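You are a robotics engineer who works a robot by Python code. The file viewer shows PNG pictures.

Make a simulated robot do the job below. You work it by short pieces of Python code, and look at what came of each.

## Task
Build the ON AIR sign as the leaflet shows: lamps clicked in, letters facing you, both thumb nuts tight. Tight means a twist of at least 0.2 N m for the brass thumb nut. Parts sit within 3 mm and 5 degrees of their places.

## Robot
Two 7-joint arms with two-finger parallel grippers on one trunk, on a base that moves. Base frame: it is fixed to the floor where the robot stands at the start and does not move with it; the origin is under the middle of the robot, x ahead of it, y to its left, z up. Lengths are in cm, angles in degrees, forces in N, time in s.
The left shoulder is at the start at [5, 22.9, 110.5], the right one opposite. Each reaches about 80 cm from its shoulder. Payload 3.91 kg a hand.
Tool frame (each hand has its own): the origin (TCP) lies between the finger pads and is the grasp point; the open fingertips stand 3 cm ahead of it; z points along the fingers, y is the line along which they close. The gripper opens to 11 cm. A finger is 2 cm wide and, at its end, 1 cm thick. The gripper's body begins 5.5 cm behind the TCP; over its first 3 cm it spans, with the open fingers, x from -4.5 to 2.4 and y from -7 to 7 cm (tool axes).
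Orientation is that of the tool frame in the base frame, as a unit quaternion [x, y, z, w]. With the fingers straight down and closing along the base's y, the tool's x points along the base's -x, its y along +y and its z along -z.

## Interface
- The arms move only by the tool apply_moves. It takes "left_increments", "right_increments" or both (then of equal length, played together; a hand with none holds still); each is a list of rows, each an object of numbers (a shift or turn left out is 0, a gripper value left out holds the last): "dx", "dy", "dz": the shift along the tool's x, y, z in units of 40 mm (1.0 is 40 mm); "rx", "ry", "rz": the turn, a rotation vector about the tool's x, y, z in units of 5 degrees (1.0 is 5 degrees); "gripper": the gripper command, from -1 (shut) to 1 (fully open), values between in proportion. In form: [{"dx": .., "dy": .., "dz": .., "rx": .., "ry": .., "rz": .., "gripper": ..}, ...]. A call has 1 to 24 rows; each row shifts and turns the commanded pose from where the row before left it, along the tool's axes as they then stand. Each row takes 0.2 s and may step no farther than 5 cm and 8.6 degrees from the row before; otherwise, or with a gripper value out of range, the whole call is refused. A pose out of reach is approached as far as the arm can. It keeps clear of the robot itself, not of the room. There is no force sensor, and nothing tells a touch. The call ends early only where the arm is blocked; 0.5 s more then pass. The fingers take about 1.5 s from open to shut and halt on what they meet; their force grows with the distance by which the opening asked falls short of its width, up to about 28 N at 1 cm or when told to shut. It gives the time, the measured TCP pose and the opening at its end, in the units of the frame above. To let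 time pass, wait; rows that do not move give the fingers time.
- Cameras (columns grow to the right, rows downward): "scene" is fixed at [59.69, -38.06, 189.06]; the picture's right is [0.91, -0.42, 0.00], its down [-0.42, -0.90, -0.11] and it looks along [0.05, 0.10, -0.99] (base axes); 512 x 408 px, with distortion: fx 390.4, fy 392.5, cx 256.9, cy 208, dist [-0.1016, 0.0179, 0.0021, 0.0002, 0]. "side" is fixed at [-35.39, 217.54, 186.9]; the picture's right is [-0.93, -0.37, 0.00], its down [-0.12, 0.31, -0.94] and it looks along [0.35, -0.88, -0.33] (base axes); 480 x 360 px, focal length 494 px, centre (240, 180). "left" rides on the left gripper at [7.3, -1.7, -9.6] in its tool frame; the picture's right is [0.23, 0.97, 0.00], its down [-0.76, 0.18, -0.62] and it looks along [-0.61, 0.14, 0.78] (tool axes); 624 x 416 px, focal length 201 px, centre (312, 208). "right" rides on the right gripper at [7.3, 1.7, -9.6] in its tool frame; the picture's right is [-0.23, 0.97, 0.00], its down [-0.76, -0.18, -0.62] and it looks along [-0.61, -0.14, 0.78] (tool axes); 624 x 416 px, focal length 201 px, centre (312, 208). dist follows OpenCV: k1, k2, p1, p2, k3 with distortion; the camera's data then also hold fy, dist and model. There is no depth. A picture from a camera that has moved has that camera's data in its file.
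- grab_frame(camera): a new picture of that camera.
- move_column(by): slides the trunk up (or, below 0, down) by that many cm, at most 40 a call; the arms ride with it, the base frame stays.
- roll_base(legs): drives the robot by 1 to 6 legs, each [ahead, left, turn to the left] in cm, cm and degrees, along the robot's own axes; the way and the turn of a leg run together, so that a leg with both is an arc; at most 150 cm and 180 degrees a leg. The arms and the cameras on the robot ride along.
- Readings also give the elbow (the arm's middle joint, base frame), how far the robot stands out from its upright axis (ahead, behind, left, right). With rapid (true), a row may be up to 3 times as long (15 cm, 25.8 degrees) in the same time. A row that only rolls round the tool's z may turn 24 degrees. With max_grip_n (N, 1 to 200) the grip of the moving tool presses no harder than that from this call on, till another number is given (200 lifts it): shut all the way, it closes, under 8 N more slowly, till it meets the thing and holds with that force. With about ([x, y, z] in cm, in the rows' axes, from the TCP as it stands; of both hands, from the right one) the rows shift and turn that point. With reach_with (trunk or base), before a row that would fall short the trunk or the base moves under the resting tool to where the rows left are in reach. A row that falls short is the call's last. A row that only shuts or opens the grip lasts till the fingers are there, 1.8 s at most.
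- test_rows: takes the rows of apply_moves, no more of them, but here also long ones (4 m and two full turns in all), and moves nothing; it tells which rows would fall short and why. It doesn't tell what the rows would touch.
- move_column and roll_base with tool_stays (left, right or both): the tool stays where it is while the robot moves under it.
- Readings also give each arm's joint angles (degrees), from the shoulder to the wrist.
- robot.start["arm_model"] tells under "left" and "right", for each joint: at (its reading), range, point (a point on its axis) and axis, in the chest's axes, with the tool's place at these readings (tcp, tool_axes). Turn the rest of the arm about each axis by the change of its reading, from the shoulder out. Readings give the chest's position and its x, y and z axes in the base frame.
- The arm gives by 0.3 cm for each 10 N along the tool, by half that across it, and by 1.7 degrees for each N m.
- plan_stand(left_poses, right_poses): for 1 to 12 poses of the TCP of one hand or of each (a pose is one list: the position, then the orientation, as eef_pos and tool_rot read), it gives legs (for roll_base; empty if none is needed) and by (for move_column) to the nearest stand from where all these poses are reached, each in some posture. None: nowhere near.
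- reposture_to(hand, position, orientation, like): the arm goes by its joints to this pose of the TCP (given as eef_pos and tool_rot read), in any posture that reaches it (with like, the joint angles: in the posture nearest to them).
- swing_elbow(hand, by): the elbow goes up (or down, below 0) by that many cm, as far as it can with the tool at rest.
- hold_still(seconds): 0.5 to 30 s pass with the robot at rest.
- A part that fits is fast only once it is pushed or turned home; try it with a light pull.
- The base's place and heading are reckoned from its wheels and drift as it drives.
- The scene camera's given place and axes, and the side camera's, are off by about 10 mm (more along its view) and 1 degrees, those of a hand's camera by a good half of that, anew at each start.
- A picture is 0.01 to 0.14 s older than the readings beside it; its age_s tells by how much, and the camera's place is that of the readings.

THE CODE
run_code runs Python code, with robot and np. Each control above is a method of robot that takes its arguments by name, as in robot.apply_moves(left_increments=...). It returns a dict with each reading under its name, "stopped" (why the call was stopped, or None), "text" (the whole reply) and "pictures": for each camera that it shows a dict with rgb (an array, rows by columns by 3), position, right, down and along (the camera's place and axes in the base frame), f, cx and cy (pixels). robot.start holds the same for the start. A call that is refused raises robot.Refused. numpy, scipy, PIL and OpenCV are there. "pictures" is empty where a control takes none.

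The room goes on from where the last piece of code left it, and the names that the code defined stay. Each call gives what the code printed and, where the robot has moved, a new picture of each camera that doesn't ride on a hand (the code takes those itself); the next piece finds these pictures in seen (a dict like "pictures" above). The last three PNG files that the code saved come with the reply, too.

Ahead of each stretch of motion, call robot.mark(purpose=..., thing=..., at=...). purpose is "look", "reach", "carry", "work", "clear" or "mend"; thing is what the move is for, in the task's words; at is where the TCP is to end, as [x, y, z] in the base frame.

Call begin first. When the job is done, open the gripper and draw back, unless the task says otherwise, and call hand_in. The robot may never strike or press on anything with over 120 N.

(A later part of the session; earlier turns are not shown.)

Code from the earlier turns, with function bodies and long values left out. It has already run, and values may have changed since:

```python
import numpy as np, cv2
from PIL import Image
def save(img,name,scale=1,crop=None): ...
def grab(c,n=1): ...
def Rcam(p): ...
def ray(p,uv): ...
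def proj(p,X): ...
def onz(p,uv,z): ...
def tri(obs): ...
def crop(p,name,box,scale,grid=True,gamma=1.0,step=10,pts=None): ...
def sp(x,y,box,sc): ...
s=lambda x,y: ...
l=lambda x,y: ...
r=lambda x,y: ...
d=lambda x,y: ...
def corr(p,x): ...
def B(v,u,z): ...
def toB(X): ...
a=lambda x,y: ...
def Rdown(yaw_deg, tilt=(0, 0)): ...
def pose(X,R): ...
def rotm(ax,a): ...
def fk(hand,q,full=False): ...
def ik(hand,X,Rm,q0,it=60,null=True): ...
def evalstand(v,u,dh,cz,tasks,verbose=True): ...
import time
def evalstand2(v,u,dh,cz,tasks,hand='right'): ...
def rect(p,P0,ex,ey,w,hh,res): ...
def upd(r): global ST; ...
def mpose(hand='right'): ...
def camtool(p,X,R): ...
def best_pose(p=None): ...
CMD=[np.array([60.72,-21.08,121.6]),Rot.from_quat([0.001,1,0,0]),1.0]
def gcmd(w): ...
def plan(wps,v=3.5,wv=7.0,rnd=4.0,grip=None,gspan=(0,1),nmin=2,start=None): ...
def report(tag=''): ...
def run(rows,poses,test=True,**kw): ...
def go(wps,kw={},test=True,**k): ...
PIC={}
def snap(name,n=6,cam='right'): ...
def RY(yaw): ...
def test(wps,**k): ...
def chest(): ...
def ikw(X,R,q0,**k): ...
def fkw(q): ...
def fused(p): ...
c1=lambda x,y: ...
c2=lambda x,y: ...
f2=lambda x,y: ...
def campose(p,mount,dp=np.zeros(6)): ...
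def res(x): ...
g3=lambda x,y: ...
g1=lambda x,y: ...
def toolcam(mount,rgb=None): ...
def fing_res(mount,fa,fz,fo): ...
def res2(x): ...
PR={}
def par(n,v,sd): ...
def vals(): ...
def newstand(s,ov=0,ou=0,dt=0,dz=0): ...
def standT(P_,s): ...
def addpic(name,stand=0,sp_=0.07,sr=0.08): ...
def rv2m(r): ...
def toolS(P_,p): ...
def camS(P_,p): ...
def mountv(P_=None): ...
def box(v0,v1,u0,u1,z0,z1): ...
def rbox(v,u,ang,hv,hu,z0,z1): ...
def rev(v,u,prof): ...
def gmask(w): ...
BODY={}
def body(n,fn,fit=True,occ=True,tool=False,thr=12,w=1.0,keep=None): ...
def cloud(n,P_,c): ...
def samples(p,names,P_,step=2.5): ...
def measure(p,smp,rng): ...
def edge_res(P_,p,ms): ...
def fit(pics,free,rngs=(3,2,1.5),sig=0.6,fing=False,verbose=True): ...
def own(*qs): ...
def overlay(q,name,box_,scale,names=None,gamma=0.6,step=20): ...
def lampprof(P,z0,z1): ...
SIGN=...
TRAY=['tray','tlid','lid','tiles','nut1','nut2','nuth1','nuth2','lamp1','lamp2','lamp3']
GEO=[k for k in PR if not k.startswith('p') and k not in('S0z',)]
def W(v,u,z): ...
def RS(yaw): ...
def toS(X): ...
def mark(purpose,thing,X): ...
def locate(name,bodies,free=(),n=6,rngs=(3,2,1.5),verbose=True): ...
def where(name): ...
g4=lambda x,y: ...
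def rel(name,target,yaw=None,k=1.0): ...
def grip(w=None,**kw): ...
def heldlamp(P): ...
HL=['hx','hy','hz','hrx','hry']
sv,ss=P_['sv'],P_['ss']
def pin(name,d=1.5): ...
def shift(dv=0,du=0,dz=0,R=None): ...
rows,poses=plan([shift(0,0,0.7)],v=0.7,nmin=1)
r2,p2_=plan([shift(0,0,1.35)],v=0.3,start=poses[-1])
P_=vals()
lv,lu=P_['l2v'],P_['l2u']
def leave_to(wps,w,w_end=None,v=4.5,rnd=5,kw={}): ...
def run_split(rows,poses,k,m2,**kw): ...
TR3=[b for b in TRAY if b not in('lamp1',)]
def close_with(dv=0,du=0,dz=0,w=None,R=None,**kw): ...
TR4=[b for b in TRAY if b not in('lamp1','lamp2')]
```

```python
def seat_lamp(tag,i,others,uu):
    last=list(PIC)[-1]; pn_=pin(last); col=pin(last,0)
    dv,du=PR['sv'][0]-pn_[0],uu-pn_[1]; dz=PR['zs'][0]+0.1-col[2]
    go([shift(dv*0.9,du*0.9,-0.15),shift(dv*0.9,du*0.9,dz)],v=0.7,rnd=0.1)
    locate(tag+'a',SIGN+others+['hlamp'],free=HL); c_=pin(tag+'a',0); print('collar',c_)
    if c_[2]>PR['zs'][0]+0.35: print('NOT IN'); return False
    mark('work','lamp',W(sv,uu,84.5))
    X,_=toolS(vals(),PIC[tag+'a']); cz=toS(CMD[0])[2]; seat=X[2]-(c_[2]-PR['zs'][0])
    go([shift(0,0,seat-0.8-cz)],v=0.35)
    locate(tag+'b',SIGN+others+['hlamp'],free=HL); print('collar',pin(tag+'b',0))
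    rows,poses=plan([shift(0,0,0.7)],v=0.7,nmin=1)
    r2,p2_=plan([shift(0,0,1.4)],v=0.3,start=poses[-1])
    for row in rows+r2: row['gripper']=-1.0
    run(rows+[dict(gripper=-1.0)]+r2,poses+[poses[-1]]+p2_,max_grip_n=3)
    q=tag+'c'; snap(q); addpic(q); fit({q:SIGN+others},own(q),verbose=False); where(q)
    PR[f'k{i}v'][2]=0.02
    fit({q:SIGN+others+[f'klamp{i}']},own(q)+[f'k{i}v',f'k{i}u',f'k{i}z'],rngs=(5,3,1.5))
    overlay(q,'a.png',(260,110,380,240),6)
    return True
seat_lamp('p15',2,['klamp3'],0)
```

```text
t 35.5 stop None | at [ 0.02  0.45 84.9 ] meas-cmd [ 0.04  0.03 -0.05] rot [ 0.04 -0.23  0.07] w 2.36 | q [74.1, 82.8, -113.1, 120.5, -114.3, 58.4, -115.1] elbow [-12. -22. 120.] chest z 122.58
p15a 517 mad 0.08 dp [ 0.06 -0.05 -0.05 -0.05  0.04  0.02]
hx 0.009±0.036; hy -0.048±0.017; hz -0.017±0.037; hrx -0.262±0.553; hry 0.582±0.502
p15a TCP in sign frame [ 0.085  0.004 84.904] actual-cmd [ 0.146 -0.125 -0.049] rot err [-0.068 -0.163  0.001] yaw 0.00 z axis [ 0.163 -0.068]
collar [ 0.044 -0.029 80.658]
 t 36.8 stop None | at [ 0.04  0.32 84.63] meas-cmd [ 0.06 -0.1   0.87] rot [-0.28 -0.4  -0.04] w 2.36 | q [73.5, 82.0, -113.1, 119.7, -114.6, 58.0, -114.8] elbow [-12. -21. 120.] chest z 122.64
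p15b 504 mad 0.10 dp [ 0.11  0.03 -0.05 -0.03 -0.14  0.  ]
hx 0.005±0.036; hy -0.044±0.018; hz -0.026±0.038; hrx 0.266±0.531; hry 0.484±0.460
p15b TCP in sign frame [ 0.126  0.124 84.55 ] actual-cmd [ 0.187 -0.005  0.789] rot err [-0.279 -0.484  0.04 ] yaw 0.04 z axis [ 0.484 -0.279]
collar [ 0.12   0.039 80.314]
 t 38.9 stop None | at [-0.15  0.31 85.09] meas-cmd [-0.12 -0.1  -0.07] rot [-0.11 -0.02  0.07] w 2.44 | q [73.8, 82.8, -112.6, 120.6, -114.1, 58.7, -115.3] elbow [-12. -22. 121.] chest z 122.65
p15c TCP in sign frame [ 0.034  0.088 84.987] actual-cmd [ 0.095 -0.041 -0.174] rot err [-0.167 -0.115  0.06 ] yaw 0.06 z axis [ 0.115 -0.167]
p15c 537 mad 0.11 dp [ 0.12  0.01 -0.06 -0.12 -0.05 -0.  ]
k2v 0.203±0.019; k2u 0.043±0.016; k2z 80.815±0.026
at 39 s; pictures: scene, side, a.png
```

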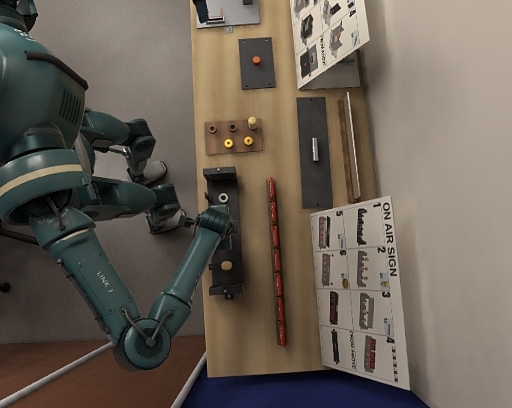

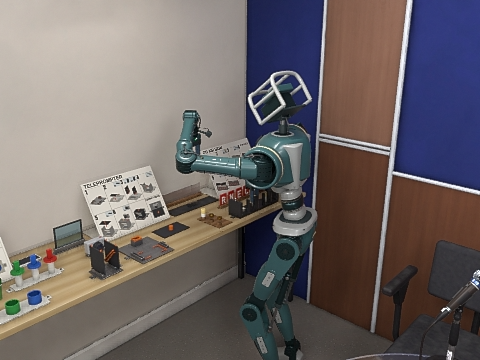

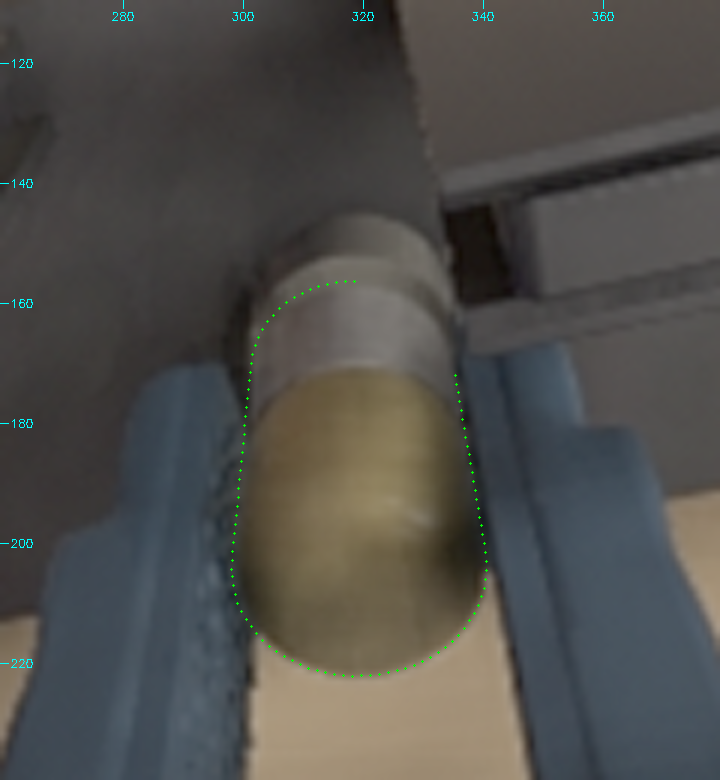

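```python
mark('mend','lamp',W(sv,0,86.6))
rows,poses=plan([shift(0.08,-0.04,1.5)],v=0.8)
run([dict(gripper=-1.0)]+rows,[(CMD[0],CMD[1])]+poses,max_grip_n=200)
PR['hx'][2]=0.15;PR['hz'][2]=0.1;PR['hry'][2]=1.5
X,R=locate('p16',SIGN+['klamp3','hlamp'],free=HL,rngs=(4,2,1.5))
print('pin',pin('p16'),'collar',pin('p16',0))
overlay('p16','a.png',(260,110,380,240),6)
ims=[cv2.resize((255*(PIC[q]['rgb'][135:230,285:355]/255.)**0.55).astype(np.uint8),None,fx=5,fy=5,interpolation=cv2.INTER_CUBIC) for q in ('p10','p11','p15a','p15b','p15c')]
Image.fromarray(np.hstack(ims)).save('b.png')
```

```text
t 40.2 stop None | at [ 0.04  0.15 86.61] meas-cmd [-0.02 -0.23 -0.05] rot [-0.11 -0.02 -0.04] w 2.34 | q [75.1, 84.6, -111.1, 122.2, -112.5, 61.1, -116.5] elbow [-13. -22. 121.] chest z 122.65
p16 541 mad 0.09 dp [ 0.05 -0.01 -0.12 -0.04  0.03 -0.02]
hx -0.141±0.062; hy 0.000±0.014; hz -0.094±0.054; hrx 0.378±0.328; hry -1.243±0.671
p16 TCP in sign frame [ 0.104 -0.1   86.49 ] actual-cmd [ 0.086 -0.189 -0.171] rot err [-0.11   0.008  0.015] yaw 0.01 z axis [-0.008 -0.11 ]
pin [ 0.37  -0.149 80.822] collar [ 0.337 -0.136 82.322]
at 40 s; pictures: scene, side, a.png, b.png
```

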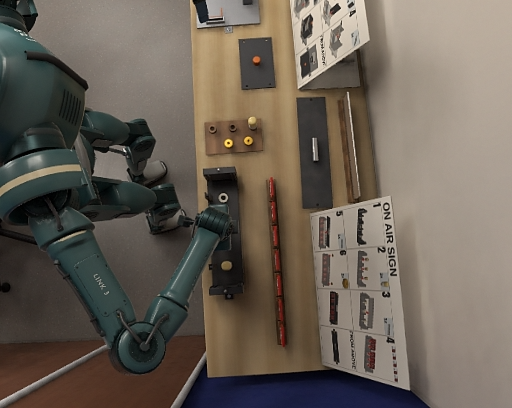

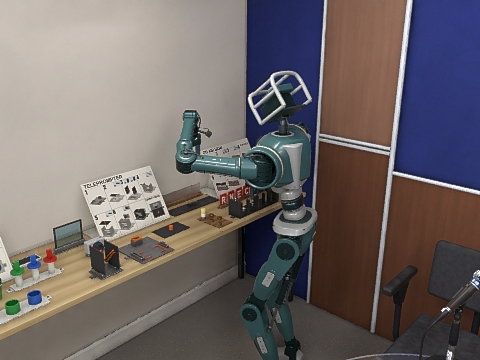

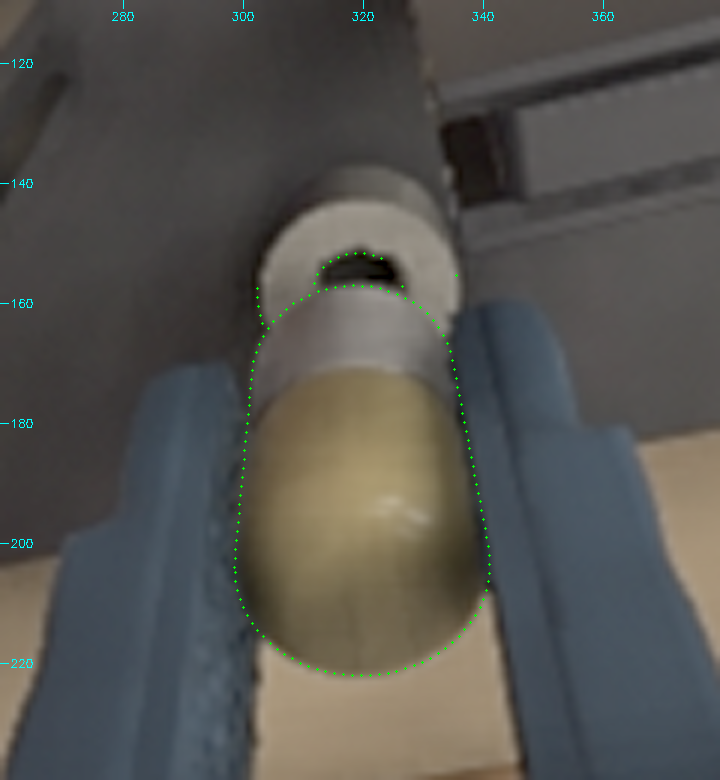

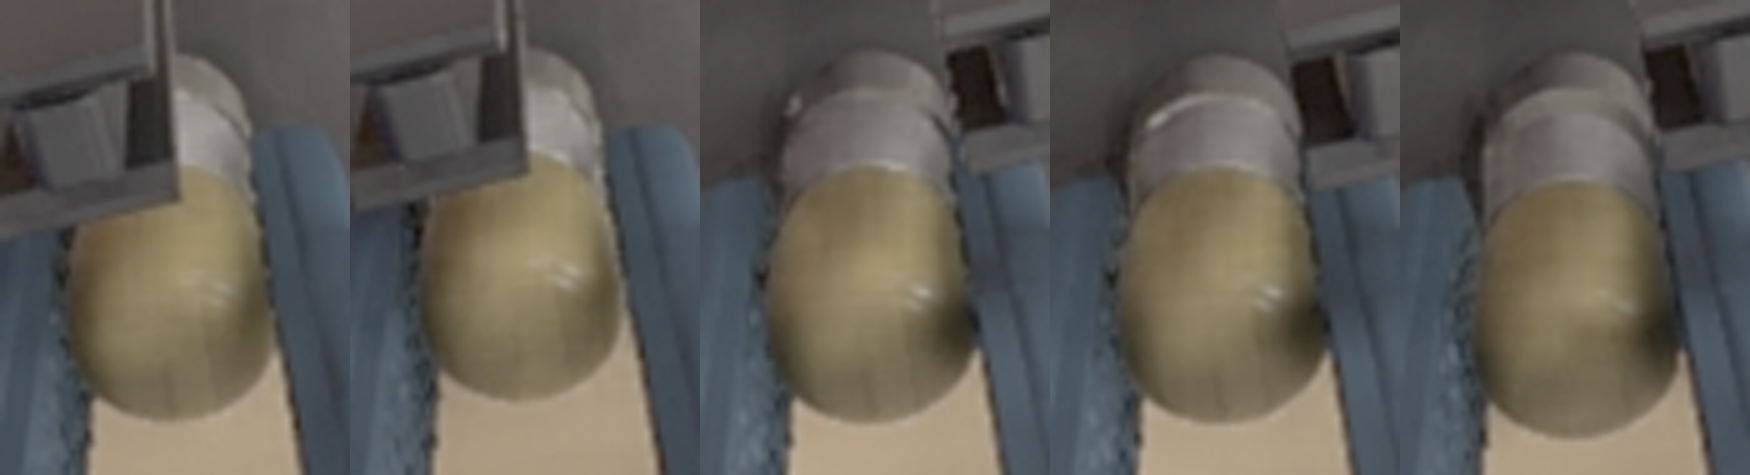

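```python
go([shift(-0.13,0.12,-0.15),shift(-0.13,0.12,-1.85)],v=0.7,rnd=0.1)
PR['hx'][1]=-0.14;PR['hx'][2]=0.06;PR['hry'][1]=-1.0;PR['hry'][2]=0.7;PR['hz'][1]=-0.05
X,R=locate('p17',SIGN+['klamp3','hlamp'],free=HL); print('pin',pin('p17'),'collar',pin('p17',0))
overlay('p17','a.png',(260,110,380,240),6)
```

```text
t 41.5 stop None | at [-0.01  0.5  84.79] meas-cmd [ 0.06  0.01 -0.02] rot [-0.23 -0.04 -0.04] w 2.34 | q [72.9, 82.3, -112.1, 120.3, -114.5, 58.5, -114.8] elbow [-12. -21. 120.] chest z 122.65
p17 483 mad 0.10 dp [ 0.05 -0.05 -0.1   0.01 -0.11  0.09]
hx -0.139±0.042; hy 0.024±0.016; hz -0.102±0.043; hrx 2.437±0.493; hry -0.493±0.602
p17 TCP in sign frame [ 0.015  0.165 84.675] actual-cmd [ 0.127 -0.044 -0.136] rot err [-0.141 -0.091  0.029] yaw 0.03 z axis [ 0.091 -0.141]
pin [ 0.213 -0.07  79.02 ] collar [ 0.198 -0.002 80.518]
at 42 s; pictures: scene, side, a.png
```

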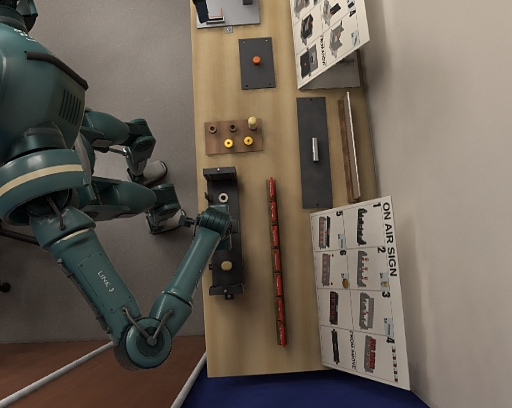

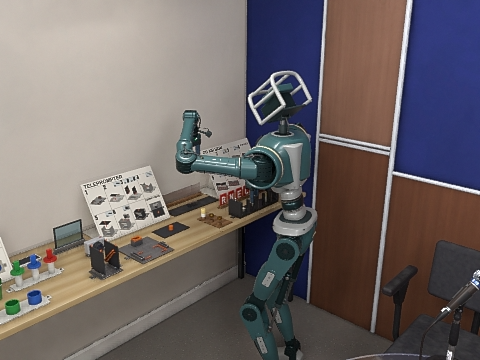

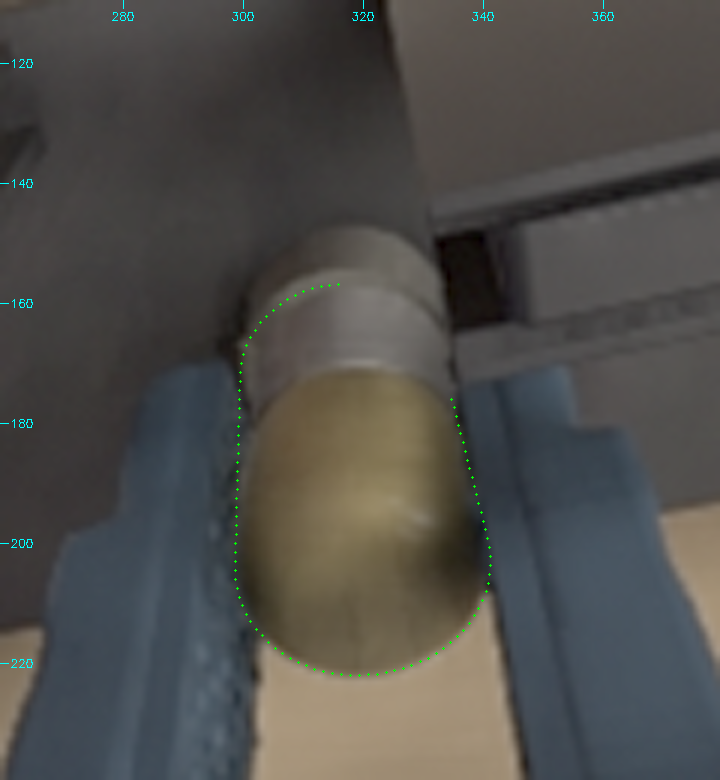

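```python
mark('work','lamp',W(sv,0,84.5))
PR['hrx']=[0,0,0.3]
go([shift(0,-0.12,-0.15),shift(0,-0.15,-1.25)],v=0.35,rnd=0.05)
X,R=locate('p18',SIGN+['klamp3','hlamp'],free=HL); print('pin',pin('p18'),'collar',pin('p18',0))
overlay('p18','a.png',(260,110,380,240),6)
```

```text
t 42.9 stop None | at [-0.03  0.46 84.58] meas-cmd [0.04 0.12 1.02] rot [-0.18 -0.27  0.07] w 2.34 | q [72.2, 82.2, -112.1, 119.8, -114.9, 57.8, -114.9] elbow [-12. -21. 120.] chest z 122.71
p18 489 mad 0.15 dp [ 0.1   0.1  -0.06 -0.06 -0.31 -0.01]
hx -0.091±0.042; hy -0.015±0.014; hz -0.167±0.041; hrx 0.189±0.268; hry 0.076±0.459
p18 TCP in sign frame [-0.044  0.24  84.476] actual-cmd [0.068 0.181 0.915] rot err [-0.112 -0.622  0.089] yaw 0.09 z axis [ 0.622 -0.112]
pin [ 0.101  0.196 78.881] collar [ 0.087  0.203 80.381]
at 43 s; pictures: scene, side, a.png
```

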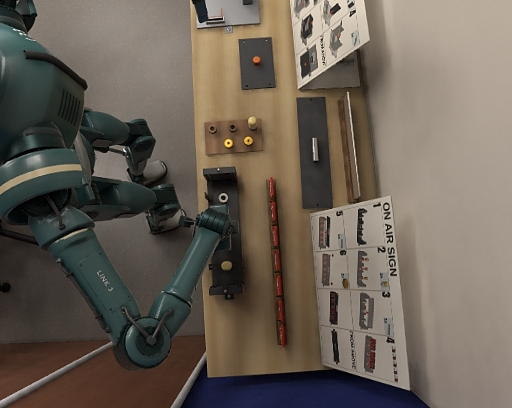

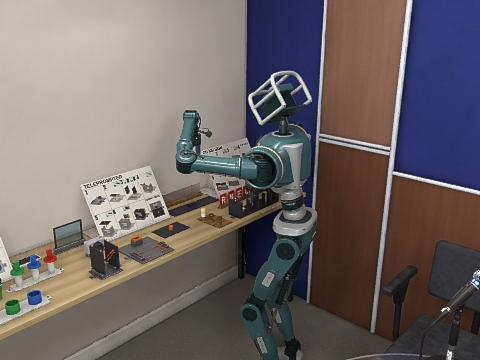

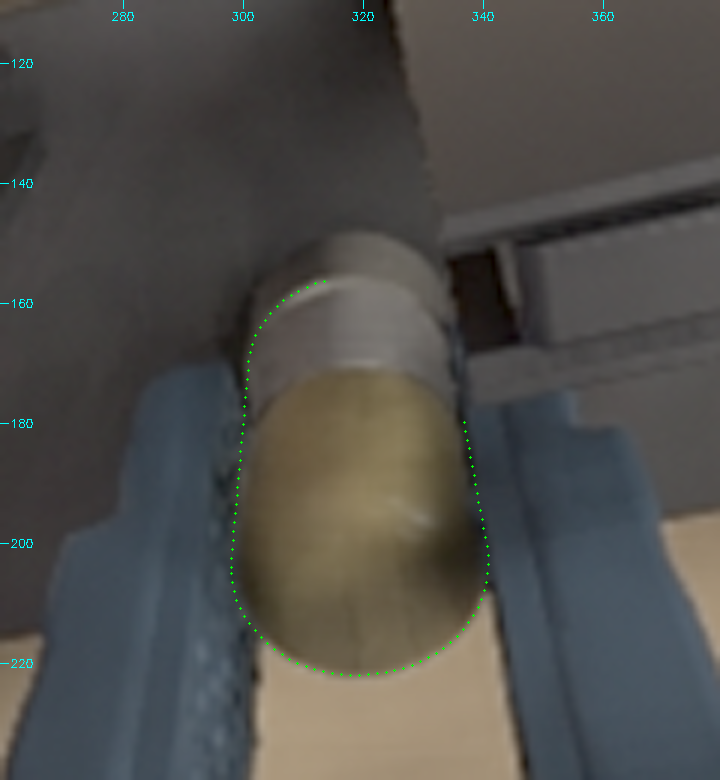

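```python
for k in own('p18'): PR[k][0]=0
for i in range(3): PR[f'p18_{i}'][2]=0.15
fit({'p18':SIGN+['klamp3','hlamp']},own('p18')+HL,rngs=(6,4,2.5,1.5)); where('p18'); print(pin('p18',0))
overlay('p18','a.png',(0,0,624,330),2.5)
```

```text
p18 490 mad 0.14 dp [ 0.1   0.09 -0.06 -0.06 -0.32 -0.01]
hx -0.092±0.042; hy -0.015±0.014; hz -0.167±0.041; hrx 0.190±0.268; hry 0.081±0.459
p18 TCP in sign frame [-0.043  0.233 84.471] actual-cmd [0.068 0.174 0.91 ] rot err [-0.117 -0.627  0.088] yaw 0.09 z axis [ 0.627 -0.117]
[ 0.088  0.195 80.376]
at 43 s; pictures: a.png
```

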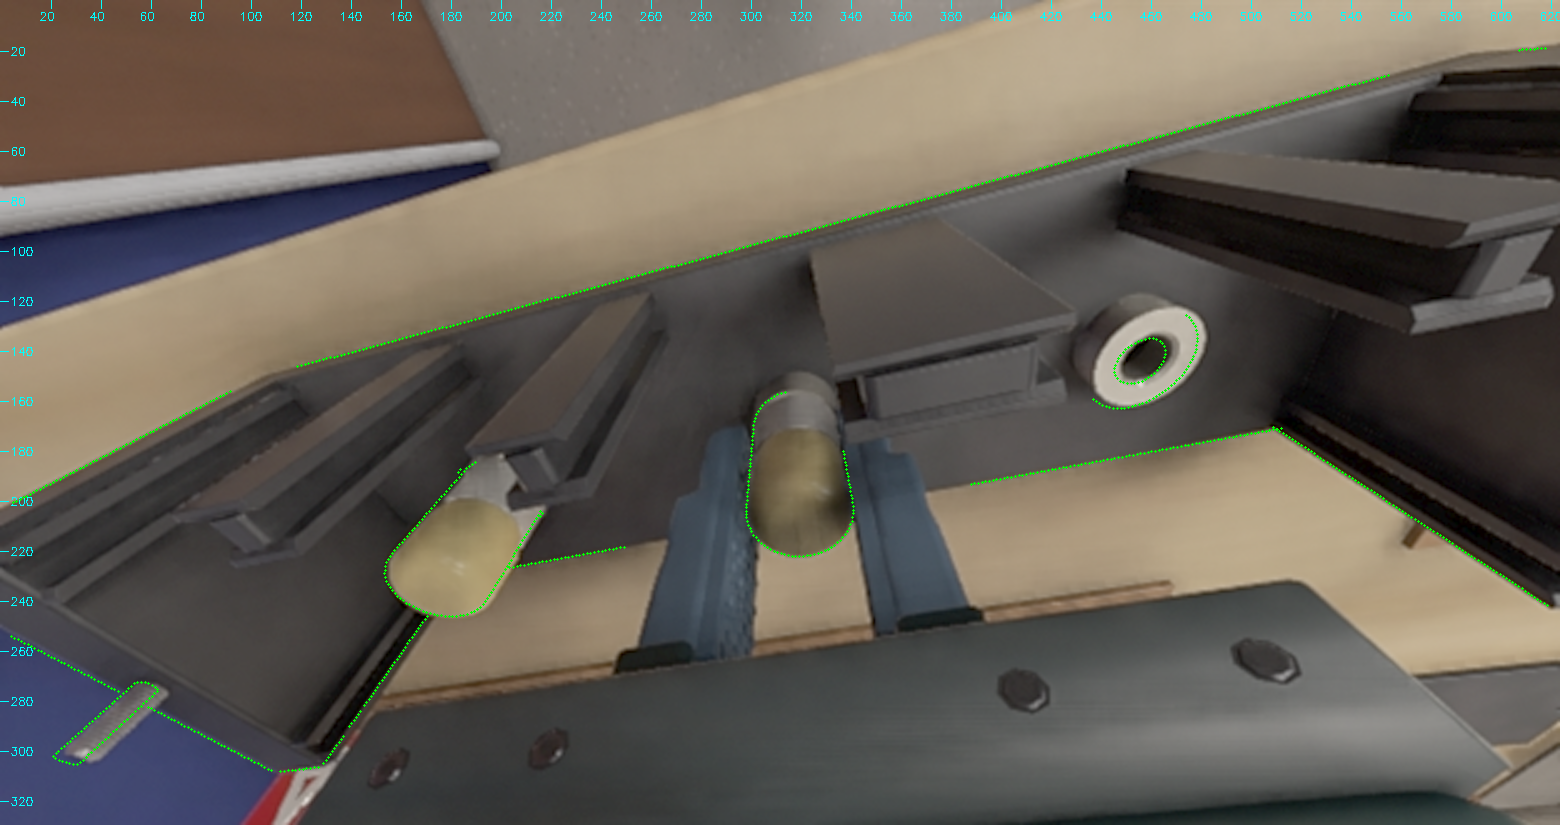

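```python
def hi(q,name,box_,scale,lo=10,hi_=110,step=20,pts=None):
    im=PIC[q]['rgb'].astype(np.float32); im=np.clip((im-lo)/(hi_-lo),0,1)**0.8*255
    return crop(im.astype(np.uint8),name,box_,scale,step=step,pts=pts)
hi('p14','a.png',(0,90,290,290),5.4,lo=5,hi_=90)
hi('p14','b.png',(320,10,624,230),5,lo=0,hi_=90)
hi('p7','c.png',(150,60,470,270),5,lo=5,hi_=90)
```

```text
at 43 s; pictures: a.png, b.png, c.png
```

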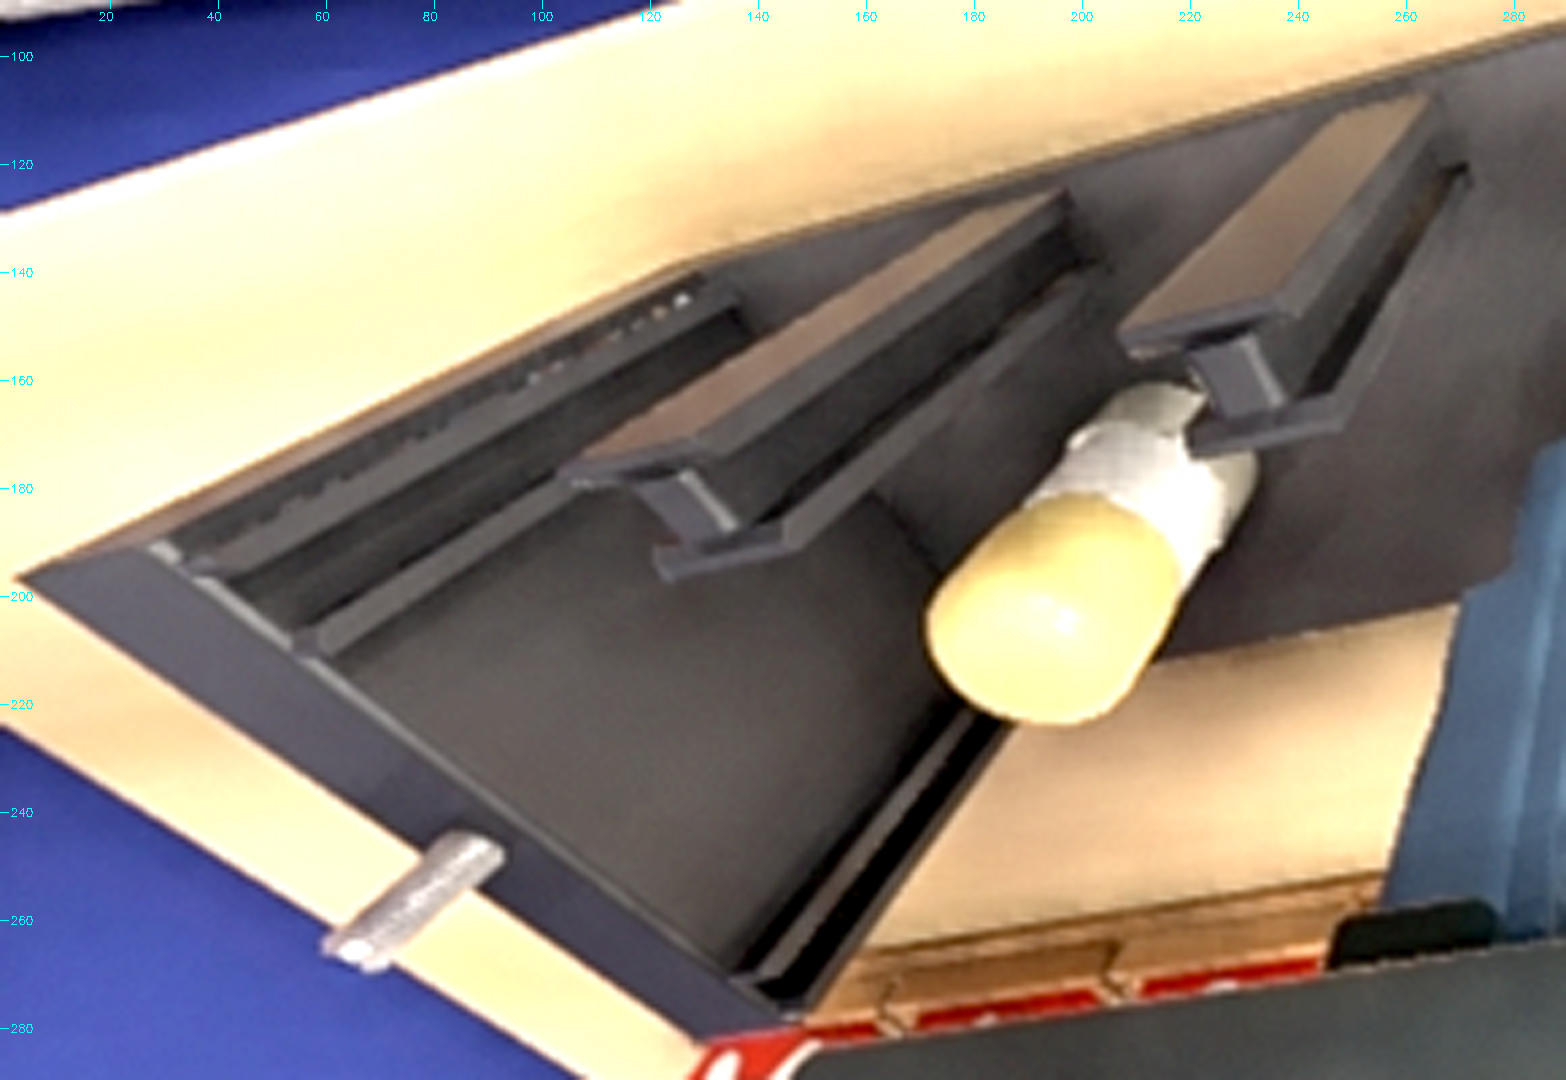

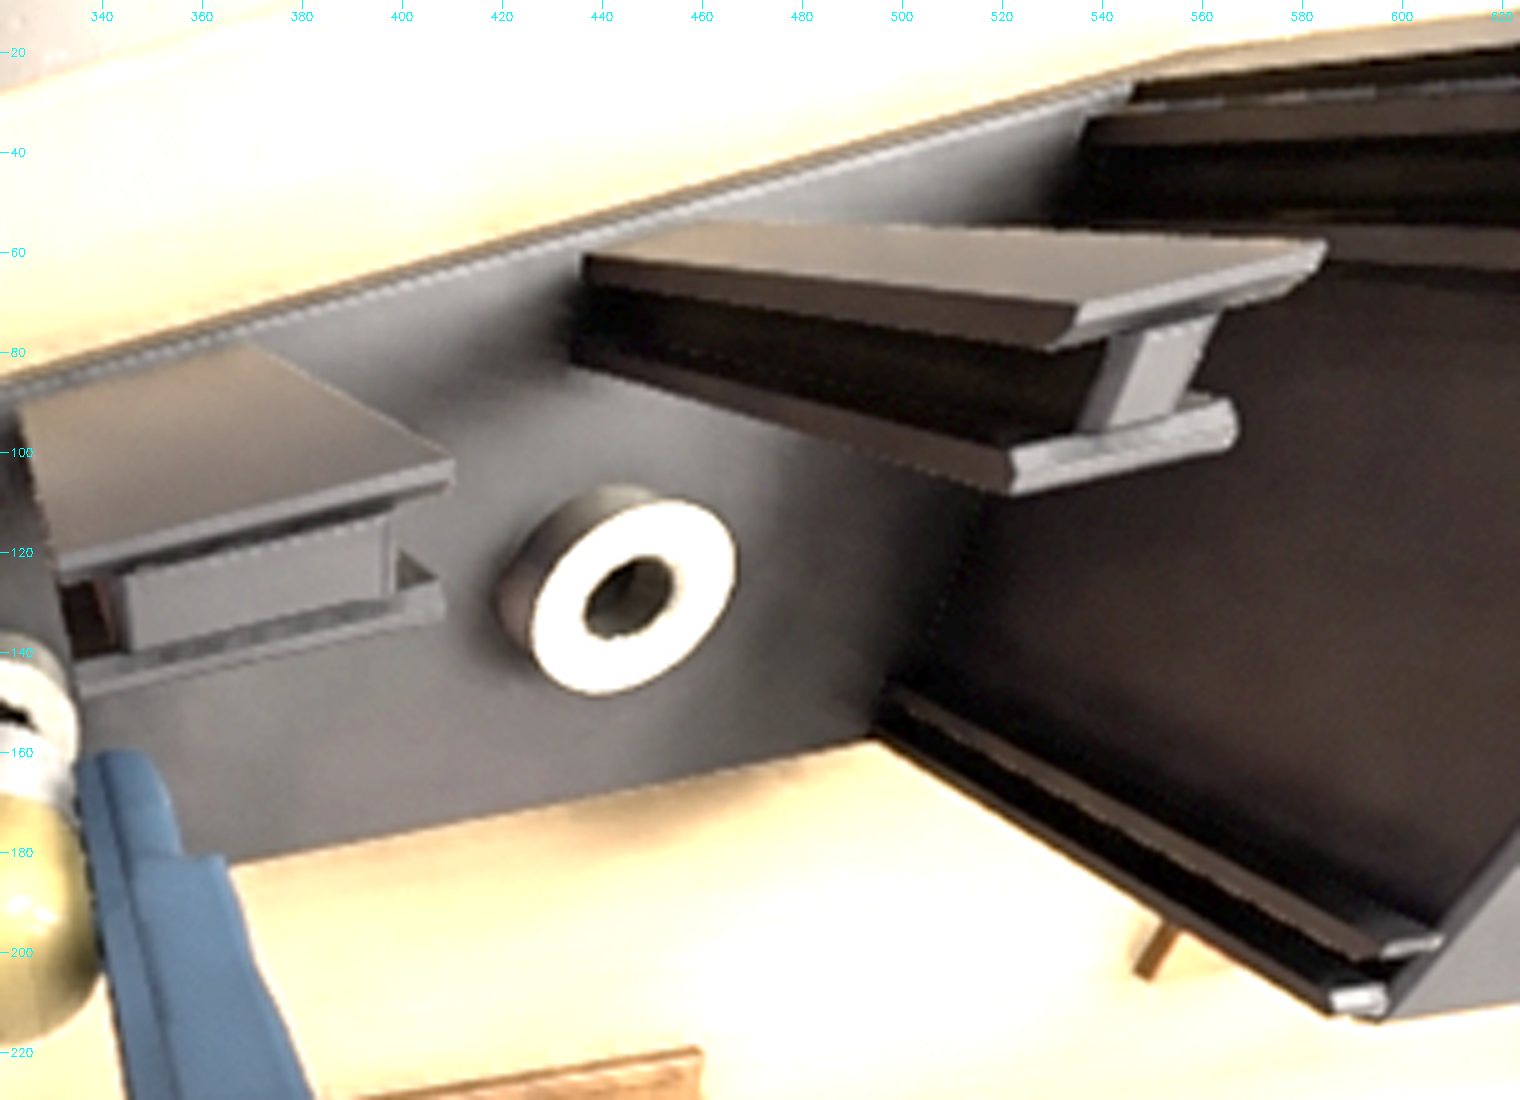

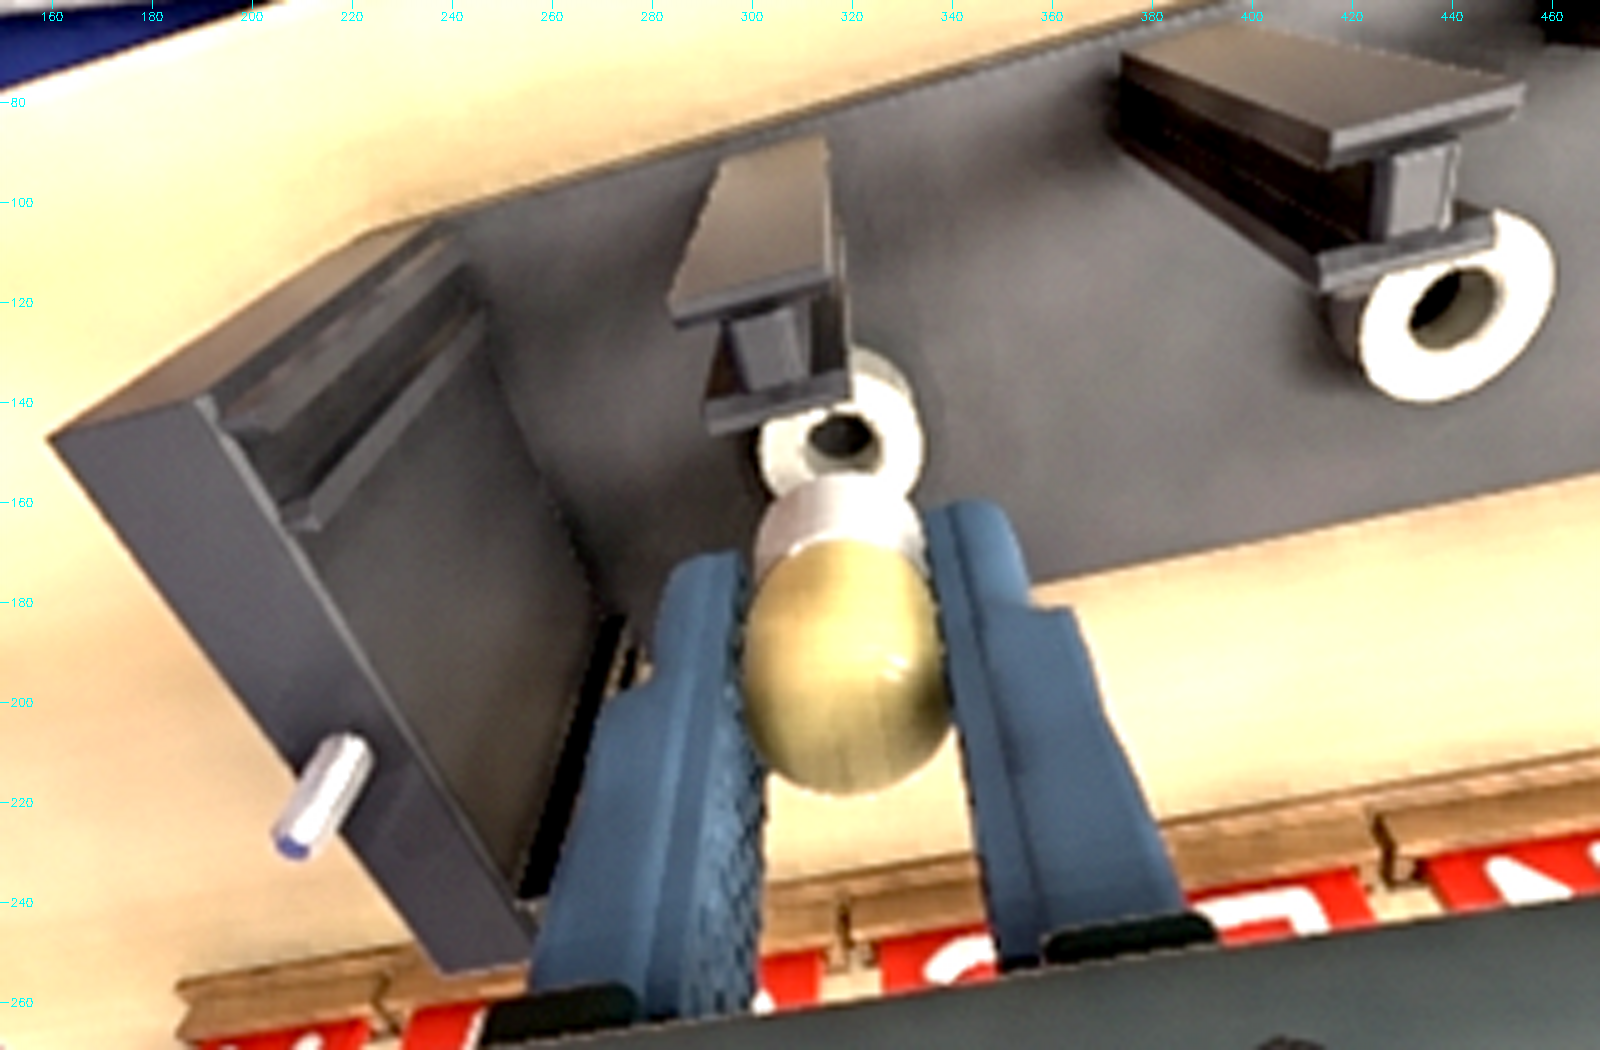

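```python
P_=vals(); C7=camS(P_,PIC['p7']); C14=camS(P_,PIC['p14'])
A_=lambda x,y: sp(x,y,(0,90),5.4); B_=lambda x,y: sp(x,y,(320,10),5); C_=lambda x,y: sp(x,y,(150,60),5); D_=lambda x,y: sp(x,y,(330,20),5)
for n,ob in {'p3 front top -u':[(C7,C_(668,302)),(C14,A_(556,468))],'p3 front top +u':[(C7,C_(822,267)),(C14,A_(688,439))],'p3 rear top -u':[(C7,C_(709,434)),(C14,A_(664,581))],'p3 rear top +u':[(C7,C_(851,398)),(C14,A_(783,553))],
 'p2 front top -u':[(C7,C_(1332,131)),(C14,A_(1118,330))],'p2 front top +u':[(C7,C_(1523,83)),(C14,A_(1272,295))],'p2 rear top -u':[(C7,C_(1321,291)),(C14,A_(1194,457))],'p2 rear top +u':[(C7,C_(1495,245)),(C14,A_(1340,427))],
 'p1 front top -u':[(C7,D_(1249,122)),(C14,B_(55,565))],'p1 rear top -u':[(C7,D_(1166,316)),(C14,B_(80,698))],
 'stud top':[(C7,C_(291,846)),(C14,A_(355,951))],'stud base':[(C7,C_(349,755)),(C14,A_(474,851))],'rib rear top':[(C7,C_(314,531)),(C14,A_(322,657))]}.items(): print(n,*tri(ob))
zp=85.5
for n,c,uv in [('p0 front -u',C14,B_(1079,303)),('p0 front +u',C14,B_(1327,240)),('p0 rear -u',C14,B_(1011,495)),('p0 rear +u',C14,B_(1232,444)),('p1 front +u',C14,B_(454,459)),('p1 rear +u',C14,B_(443,617)),
  ('web0',C14,B_(1143,331)),('web0',C14,B_(1205,315)),('web0',C14,B_(1110,426)),('web0',C14,B_(1172,410)),('web2',C7,C_(1393,152)),('web2',C7,C_(1446,143)),('web2',C7,C_(1392,234))]: print(n,onz(c,uv,zp))
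for n,c,uv in [('p0 foot f',C14,B_(584,254)),('p0 foot f2',C14,B_(583,285)),('p0 foot r',C14,B_(570,340)),('p0 foot r2',C14,B_(568,364)),('p1 foot f',C7,D_(667,130)),('f2',C7,D_(665,155)),('r',C7,D_(648,222)),('r2',C7,D_(645,240)),('ribL foot',C14,B_(897,700)),('ribL2 foot',C14,B_(874,735)),('ribR foot',C7,C_(626,616))]: print(n,onz(c,uv,P_['zb']))
for n,uv in [('rib1 top',B_(1380,950)),('rib1 top',B_(1385,958)),('rib2 top',B_(1332,990)),('rib2 top',B_(1335,1015))]:
    o,dd=ray(C14,uv); print(n,o+dd*(14.7-o[1])/dd[1])
```

```text
p3 front top -u [ -4.164 -10.274  86.589] [[-0.0, -0.1], [0.1, 0.1]]
p3 front top +u [-4.129 -8.833 86.586] [[-0.0, -0.2], [0.1, 0.2]]
p3 rear top -u [ -2.884 -10.268  86.635] [[0.1, 0.2], [-0.1, -0.2]]
p3 rear top +u [-2.913 -8.824 86.658] [[0.1, 0.3], [-0.1, -0.2]]
p2 front top -u [-4.147 -4.458 86.534] [[-0.0, -0.1], [0.0, 0.1]]
p2 front top +u [-4.144 -3.006 86.584] [[-0.0, 0.0], [-0.0, -0.0]]
p2 rear top -u [-2.865 -4.453 86.528] [[-0.1, -0.4], [0.2, 0.4]]
p2 rear top +u [-2.883 -2.987 86.549] [[0.0, 0.3], [-0.1, -0.2]]
p1 front top -u [-4.106  1.325 86.575] [[-0.2, 1.0], [-0.2, -0.8]]
p1 rear top -u [-2.872  1.347 86.587] [[0.0, -0.3], [0.1, 0.2]]
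stud top [  0.093 -16.089  88.071] [[-0.2, -0.6], [0.2, 0.6]]
stud base [  0.008 -15.859  86.664] [[0.0, 0.1], [-0.0, -0.1]]
rib rear top [ -2.86  -14.658  86.624] [[-0.1, -0.2], [0.1, 0.1]]
p0 front -u [-3.852  9.765 85.5  ]
p0 front +u [-3.868 11.464 85.5  ]
p0 rear -u [-2.376  9.805 85.5  ]
p0 rear +u [-2.392 11.504 85.5  ]
p1 front +u [-3.83  4.93 85.5 ]
p1 rear +u [-2.418  4.918 85.5  ]
web0 [-3.515 10.357 85.5  ]
web0 [-3.524 10.793 85.5  ]
web0 [-2.794 10.412 85.5  ]
web0 [-2.81 10.87 85.5 ]
web2 [-3.594 -3.479 85.5  ]
web2 [-3.556 -3.011 85.5  ]
web2 [-2.857 -3.406 85.5  ]
p0 foot f [-4.099  8.936 78.905]
p0 foot f2 [-3.746  8.972 78.905]
p0 foot r [-3.126  8.887 78.905]
p0 foot r2 [-2.832  8.899 78.905]
p1 foot f [-4.078  1.451 78.905]
f2 [-3.798  1.484 78.905]
r [-3.052  1.417 78.905]
r2 [-2.837  1.42  78.905]
ribL foot [ 3.616 14.969 78.905]
ribL2 foot [ 4.223 14.793 78.905]
ribR foot [  3.156 -14.577  78.905]
rib1 top [ 3.258 14.7   86.448]
rib1 top [ 3.309 14.7   86.527]
rib2 top [ 3.928 14.7   86.331]
rib2 top [ 4.167 14.7   86.498]
at 43 s; pictures: none, as the robot has not moved
```

```python
for n,v_,sd in [('pv0',-4.13,.1),('pv1',-3.82,.1),('pv2',-3.16,.1),('pv3',-2.86,.1),('pa',0.72,.1),('pc',9.55,.1),('pd',3.73,.1),('pe',2.09,.1),('pw',0.29,.1),('ch',0.15,.05),('zp',86.57,.1),('ug',14.65,.1),
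   ('rv0',3.15,.15),('rv1',3.42,.15),('rv2',3.92,.15),('rv3',4.2,.15),('ur',14.65,.15),('zr',86.5,.2)]: par(n,v_,sd)
def prism(vo,vi,u0,u1,z0,z1,ch):
    s_=np.sign(vo-vi); sec=[(vo,z0),(vi,z0),(vi,z1-ch),(vi+s_*ch,z1),(vo,z1)]
    return np.array([[v_,u,z] for v_,z in sec for u in (u0,u1)],float)
def pu(P,i): return [(P['pc'],P['pc']),(P['pe'],P['pd']),(-P['pd'],-P['pd']),(-P['pc'],-P['pc'])][i]
def facing(sg): return None
POST=[]
def line(n,fn,thr=4,ign=(),w=1.0): body(n,fn,occ=False,thr=thr,w=w); BODY[n]['ign']=ign; POST.append(n)
def solid(n,fn,thr=5,**k): body(n,fn,thr=thr,**k); POST.append(n)
for i in range(4):
    solid(f'ff{i}',lambda P,i=i:prism(P['pv0'],P['pv1'],pu(P,i)[0]-P['pa'],pu(P,i)[1]+P['pa'],P['zb'],P['zp'],P['ch']))
    solid(f'rf{i}',lambda P,i=i:prism(P['pv3'],P['pv2'],pu(P,i)[0]-P['pa'],pu(P,i)[1]+P['pa'],P['zb'],P['zp'],P['ch']))
    solid(f'web{i}',lambda P,i=i:box(P['pv1'],P['pv2'],pu(P,i)[0]-P['pw'],pu(P,i)[1]+P['pw'],P['zb'],P['zp']-0.1),fit=False)
    for j,sg in ((0,-1),(1,1)):
        line(f'lf{i}{j}',lambda P,i=i,j=j,sg=sg:np.array([[P['pv0'],pu(P,i)[j]+sg*P['pa'],z] for z in (P['zb'],P['zp'])]))
        line(f'lr{i}{j}',lambda P,i=i,j=j,sg=sg:np.array([[P['pv2'],pu(P,i)[j]+sg*P['pa'],z] for z in (P['zb'],P['zp']-0.2)]))
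    line(f'lt{i}',lambda P,i=i:np.array([[P['pv0'],pu(P,i)[0]-P['pa'],P['zp']],[P['pv0'],pu(P,i)[1]+P['pa'],P['zp']]]))
for s_,sg in (('L',1),('R',-1)):
    solid('fr0'+s_,lambda P,sg=sg:prism(P['pv0'],P['pv1'],sg*P['ug'],sg*P['Li'],P['zb'],P['zp'],P['ch']))
    solid('fr1'+s_,lambda P,sg=sg:prism(P['pv3'],P['pv2'],sg*P['ug'],sg*P['Li'],P['zb'],P['zp'],P['ch']))
    solid('rr0'+s_,lambda P,sg=sg:prism(P['rv0'],P['rv1'],sg*P['ur'],sg*P['Li'],P['zb'],P['zr'],0.1))
    solid('rr1'+s_,lambda P,sg=sg:prism(P['rv3'],P['rv2'],sg*P['ur'],sg*P['Li'],P['zb'],P['zr'],0.1))
    line('lfr'+s_,lambda P,sg=sg:np.array([[P['pv2'],sg*P['ug'],z] for z in (P['zb'],P['zp']-0.2)]))
    line('lr0'+s_,lambda P,sg=sg:np.array([[P['rv0'],sg*P['ur'],z] for z in (P['zb'],P['zr']-0.2)]))
    line('lr2'+s_,lambda P,sg=sg:np.array([[P['rv2'],sg*P['ur'],z] for z in (P['zb'],P['zr']-0.2)]))
SIGN=[b for b in SIGN if not b.startswith('post')]+POST
body('hl_occ',lambda P:rev(0,0,[(1.5,-0.3),(1.5,4.5)]),tool=True,fit=False)
PG=['pv0','pv1','pv2','pv3','pa','pc','pd','pe','ch','zp','ug','rv0','rv1','rv2','rv3','ur','zr']
PR['tv'][0]=0.02;PR['rt'][0]=0.28
SETS={q:SIGN+TRAY for q in ('p1','p2','p3','p4','p5')}
for q in ('p7','p8','p9'): SETS[q]=SIGN+['hl_occ']
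for q in ('p14','p16'): SETS[q]=SIGN+['hl_occ','klamp3']
for q in ('p8','p9','p14','p16'):
    for i in range(3): PR[f'{q}_{i}'][2]=0.12
t0=time.time()
fit(SETS,GEO+PG+['k3v','k3u','k3z']+own(*SETS),fing=True,rngs=(2,1.5)); print(time.time()-t0)
overlay('p14','a.png',(0,90,290,290),5.4,gamma=0.4); overlay('p14','b.png',(320,10,624,230),5,gamma=0.4)
```

```text
p1 734 mad 0.14 dp [-0.06 -0.04 -0.04 -0.    0.05  0.01]
p2 1125 mad 0.13 dp [ 0.03  0.05  0.04  0.    0.09 -0.08]
p3 1214 mad 0.14 dp [-0.03  0.01 -0.01  0.05  0.01 -0.02]
p4 962 mad 0.11 dp [-0.04  0.02 -0.03  0.02 -0.   -0.  ]
p5 630 mad 0.10 dp [0.05 0.02 0.06 0.05 0.01 0.02]
p7 1035 mad 0.13 dp [ 0.05 -0.06 -0.06 -0.03 -0.04  0.01]
p8 1059 mad 0.11 dp [ 0.03  0.   -0.08 -0.06 -0.08 -0.01]
p9 1106 mad 0.11 dp [ 0.05 -0.05 -0.05  0.04 -0.05 -0.03]
p14 1731 mad 0.12 dp [ 0.03 -0.06  0.   -0.07  0.01  0.08]
p16 1701 mad 0.12 dp [-0.01 -0.01 -0.1  -0.02 -0.   -0.01]
m0 -0.405±0.037; m1 -0.458±0.018; m2 0.740±0.059; m3 -0.228±0.030; m4 -0.464±0.061; m5 0.086±0.070; fa 0.938±0.013; fz 3.026±0.045; fo 0.025±0.023; S0v -0.018±0.053; S0u 0.289±0.037; S0t 0.381±0.087; zt 77.735±0.055; zb 78.973±0.055; zw 86.550±0.054; hw 4.368±0.006; Lo 16.822±0.021; Li 15.077±0.021; sv 0.227±0.007; ss 9.508±0.015; rs 1.341±0.006; ri 0.624±0.008; zs 80.288±0.056; tv 0.048±0.012; tu 15.942±0.026; rt 0.288±0.009; zst 88.161±0.059; trv 4.074±0.019; tru 28.025±0.035; tra -0.109±0.055; trhv 8.544±0.019; trhu 5.011±0.012; trz 78.009±0.063; rn 1.272±0.014; zn 79.680±0.074; zn0 79.594±0.069; rh 0.270±0.029; n1v 2.543±0.023; n1u 25.579±0.036; n2v 8.366±0.033; n2u 25.898±0.036; rl 1.239±0.004; zl0 79.497±0.060; zl1 83.815±0.080; rc 0.510±0.087; l1v -1.955±0.013; l1u 30.452±0.037; l2v 4.032±0.019; l2u 30.452±0.037; l3v 10.002±0.034; l3u 30.456±0.040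; qv 12.495±0.029; qu 51.000±0.067; qa -0.061±0.065; qhv 5.160±0.020; qhu 8.367±0.026; qz 78.143±0.063; dv 27.528±0.053; du 21.814±0.041; da -1.773±0.096; dhv 4.405±0.041; dhu 16.789±0.044; dz 78.016±0.096; pv0 -4.133±0.006; pv1 -3.826±0.006; pv2 -3.117±0.005; pv3 -2.837±0.005; pa 0.755±0.002; pc 9.575±0.013; pd 3.758±0.006; pe 2.055±0.005; ch 0.077±0.008; zp 86.584±0.053; ug 14.634±0.020; rv0 3.114±0.008; rv1 3.429±0.009; rv2 3.909±0.010; rv3 4.186±0.010; ur 14.560±0.020; zr 86.514±0.055; k3v 0.193±0.016; k3u -9.456±0.028; k3z 80.430±0.064
31.672648191452026
at 43 s; pictures: a.png, b.png
```

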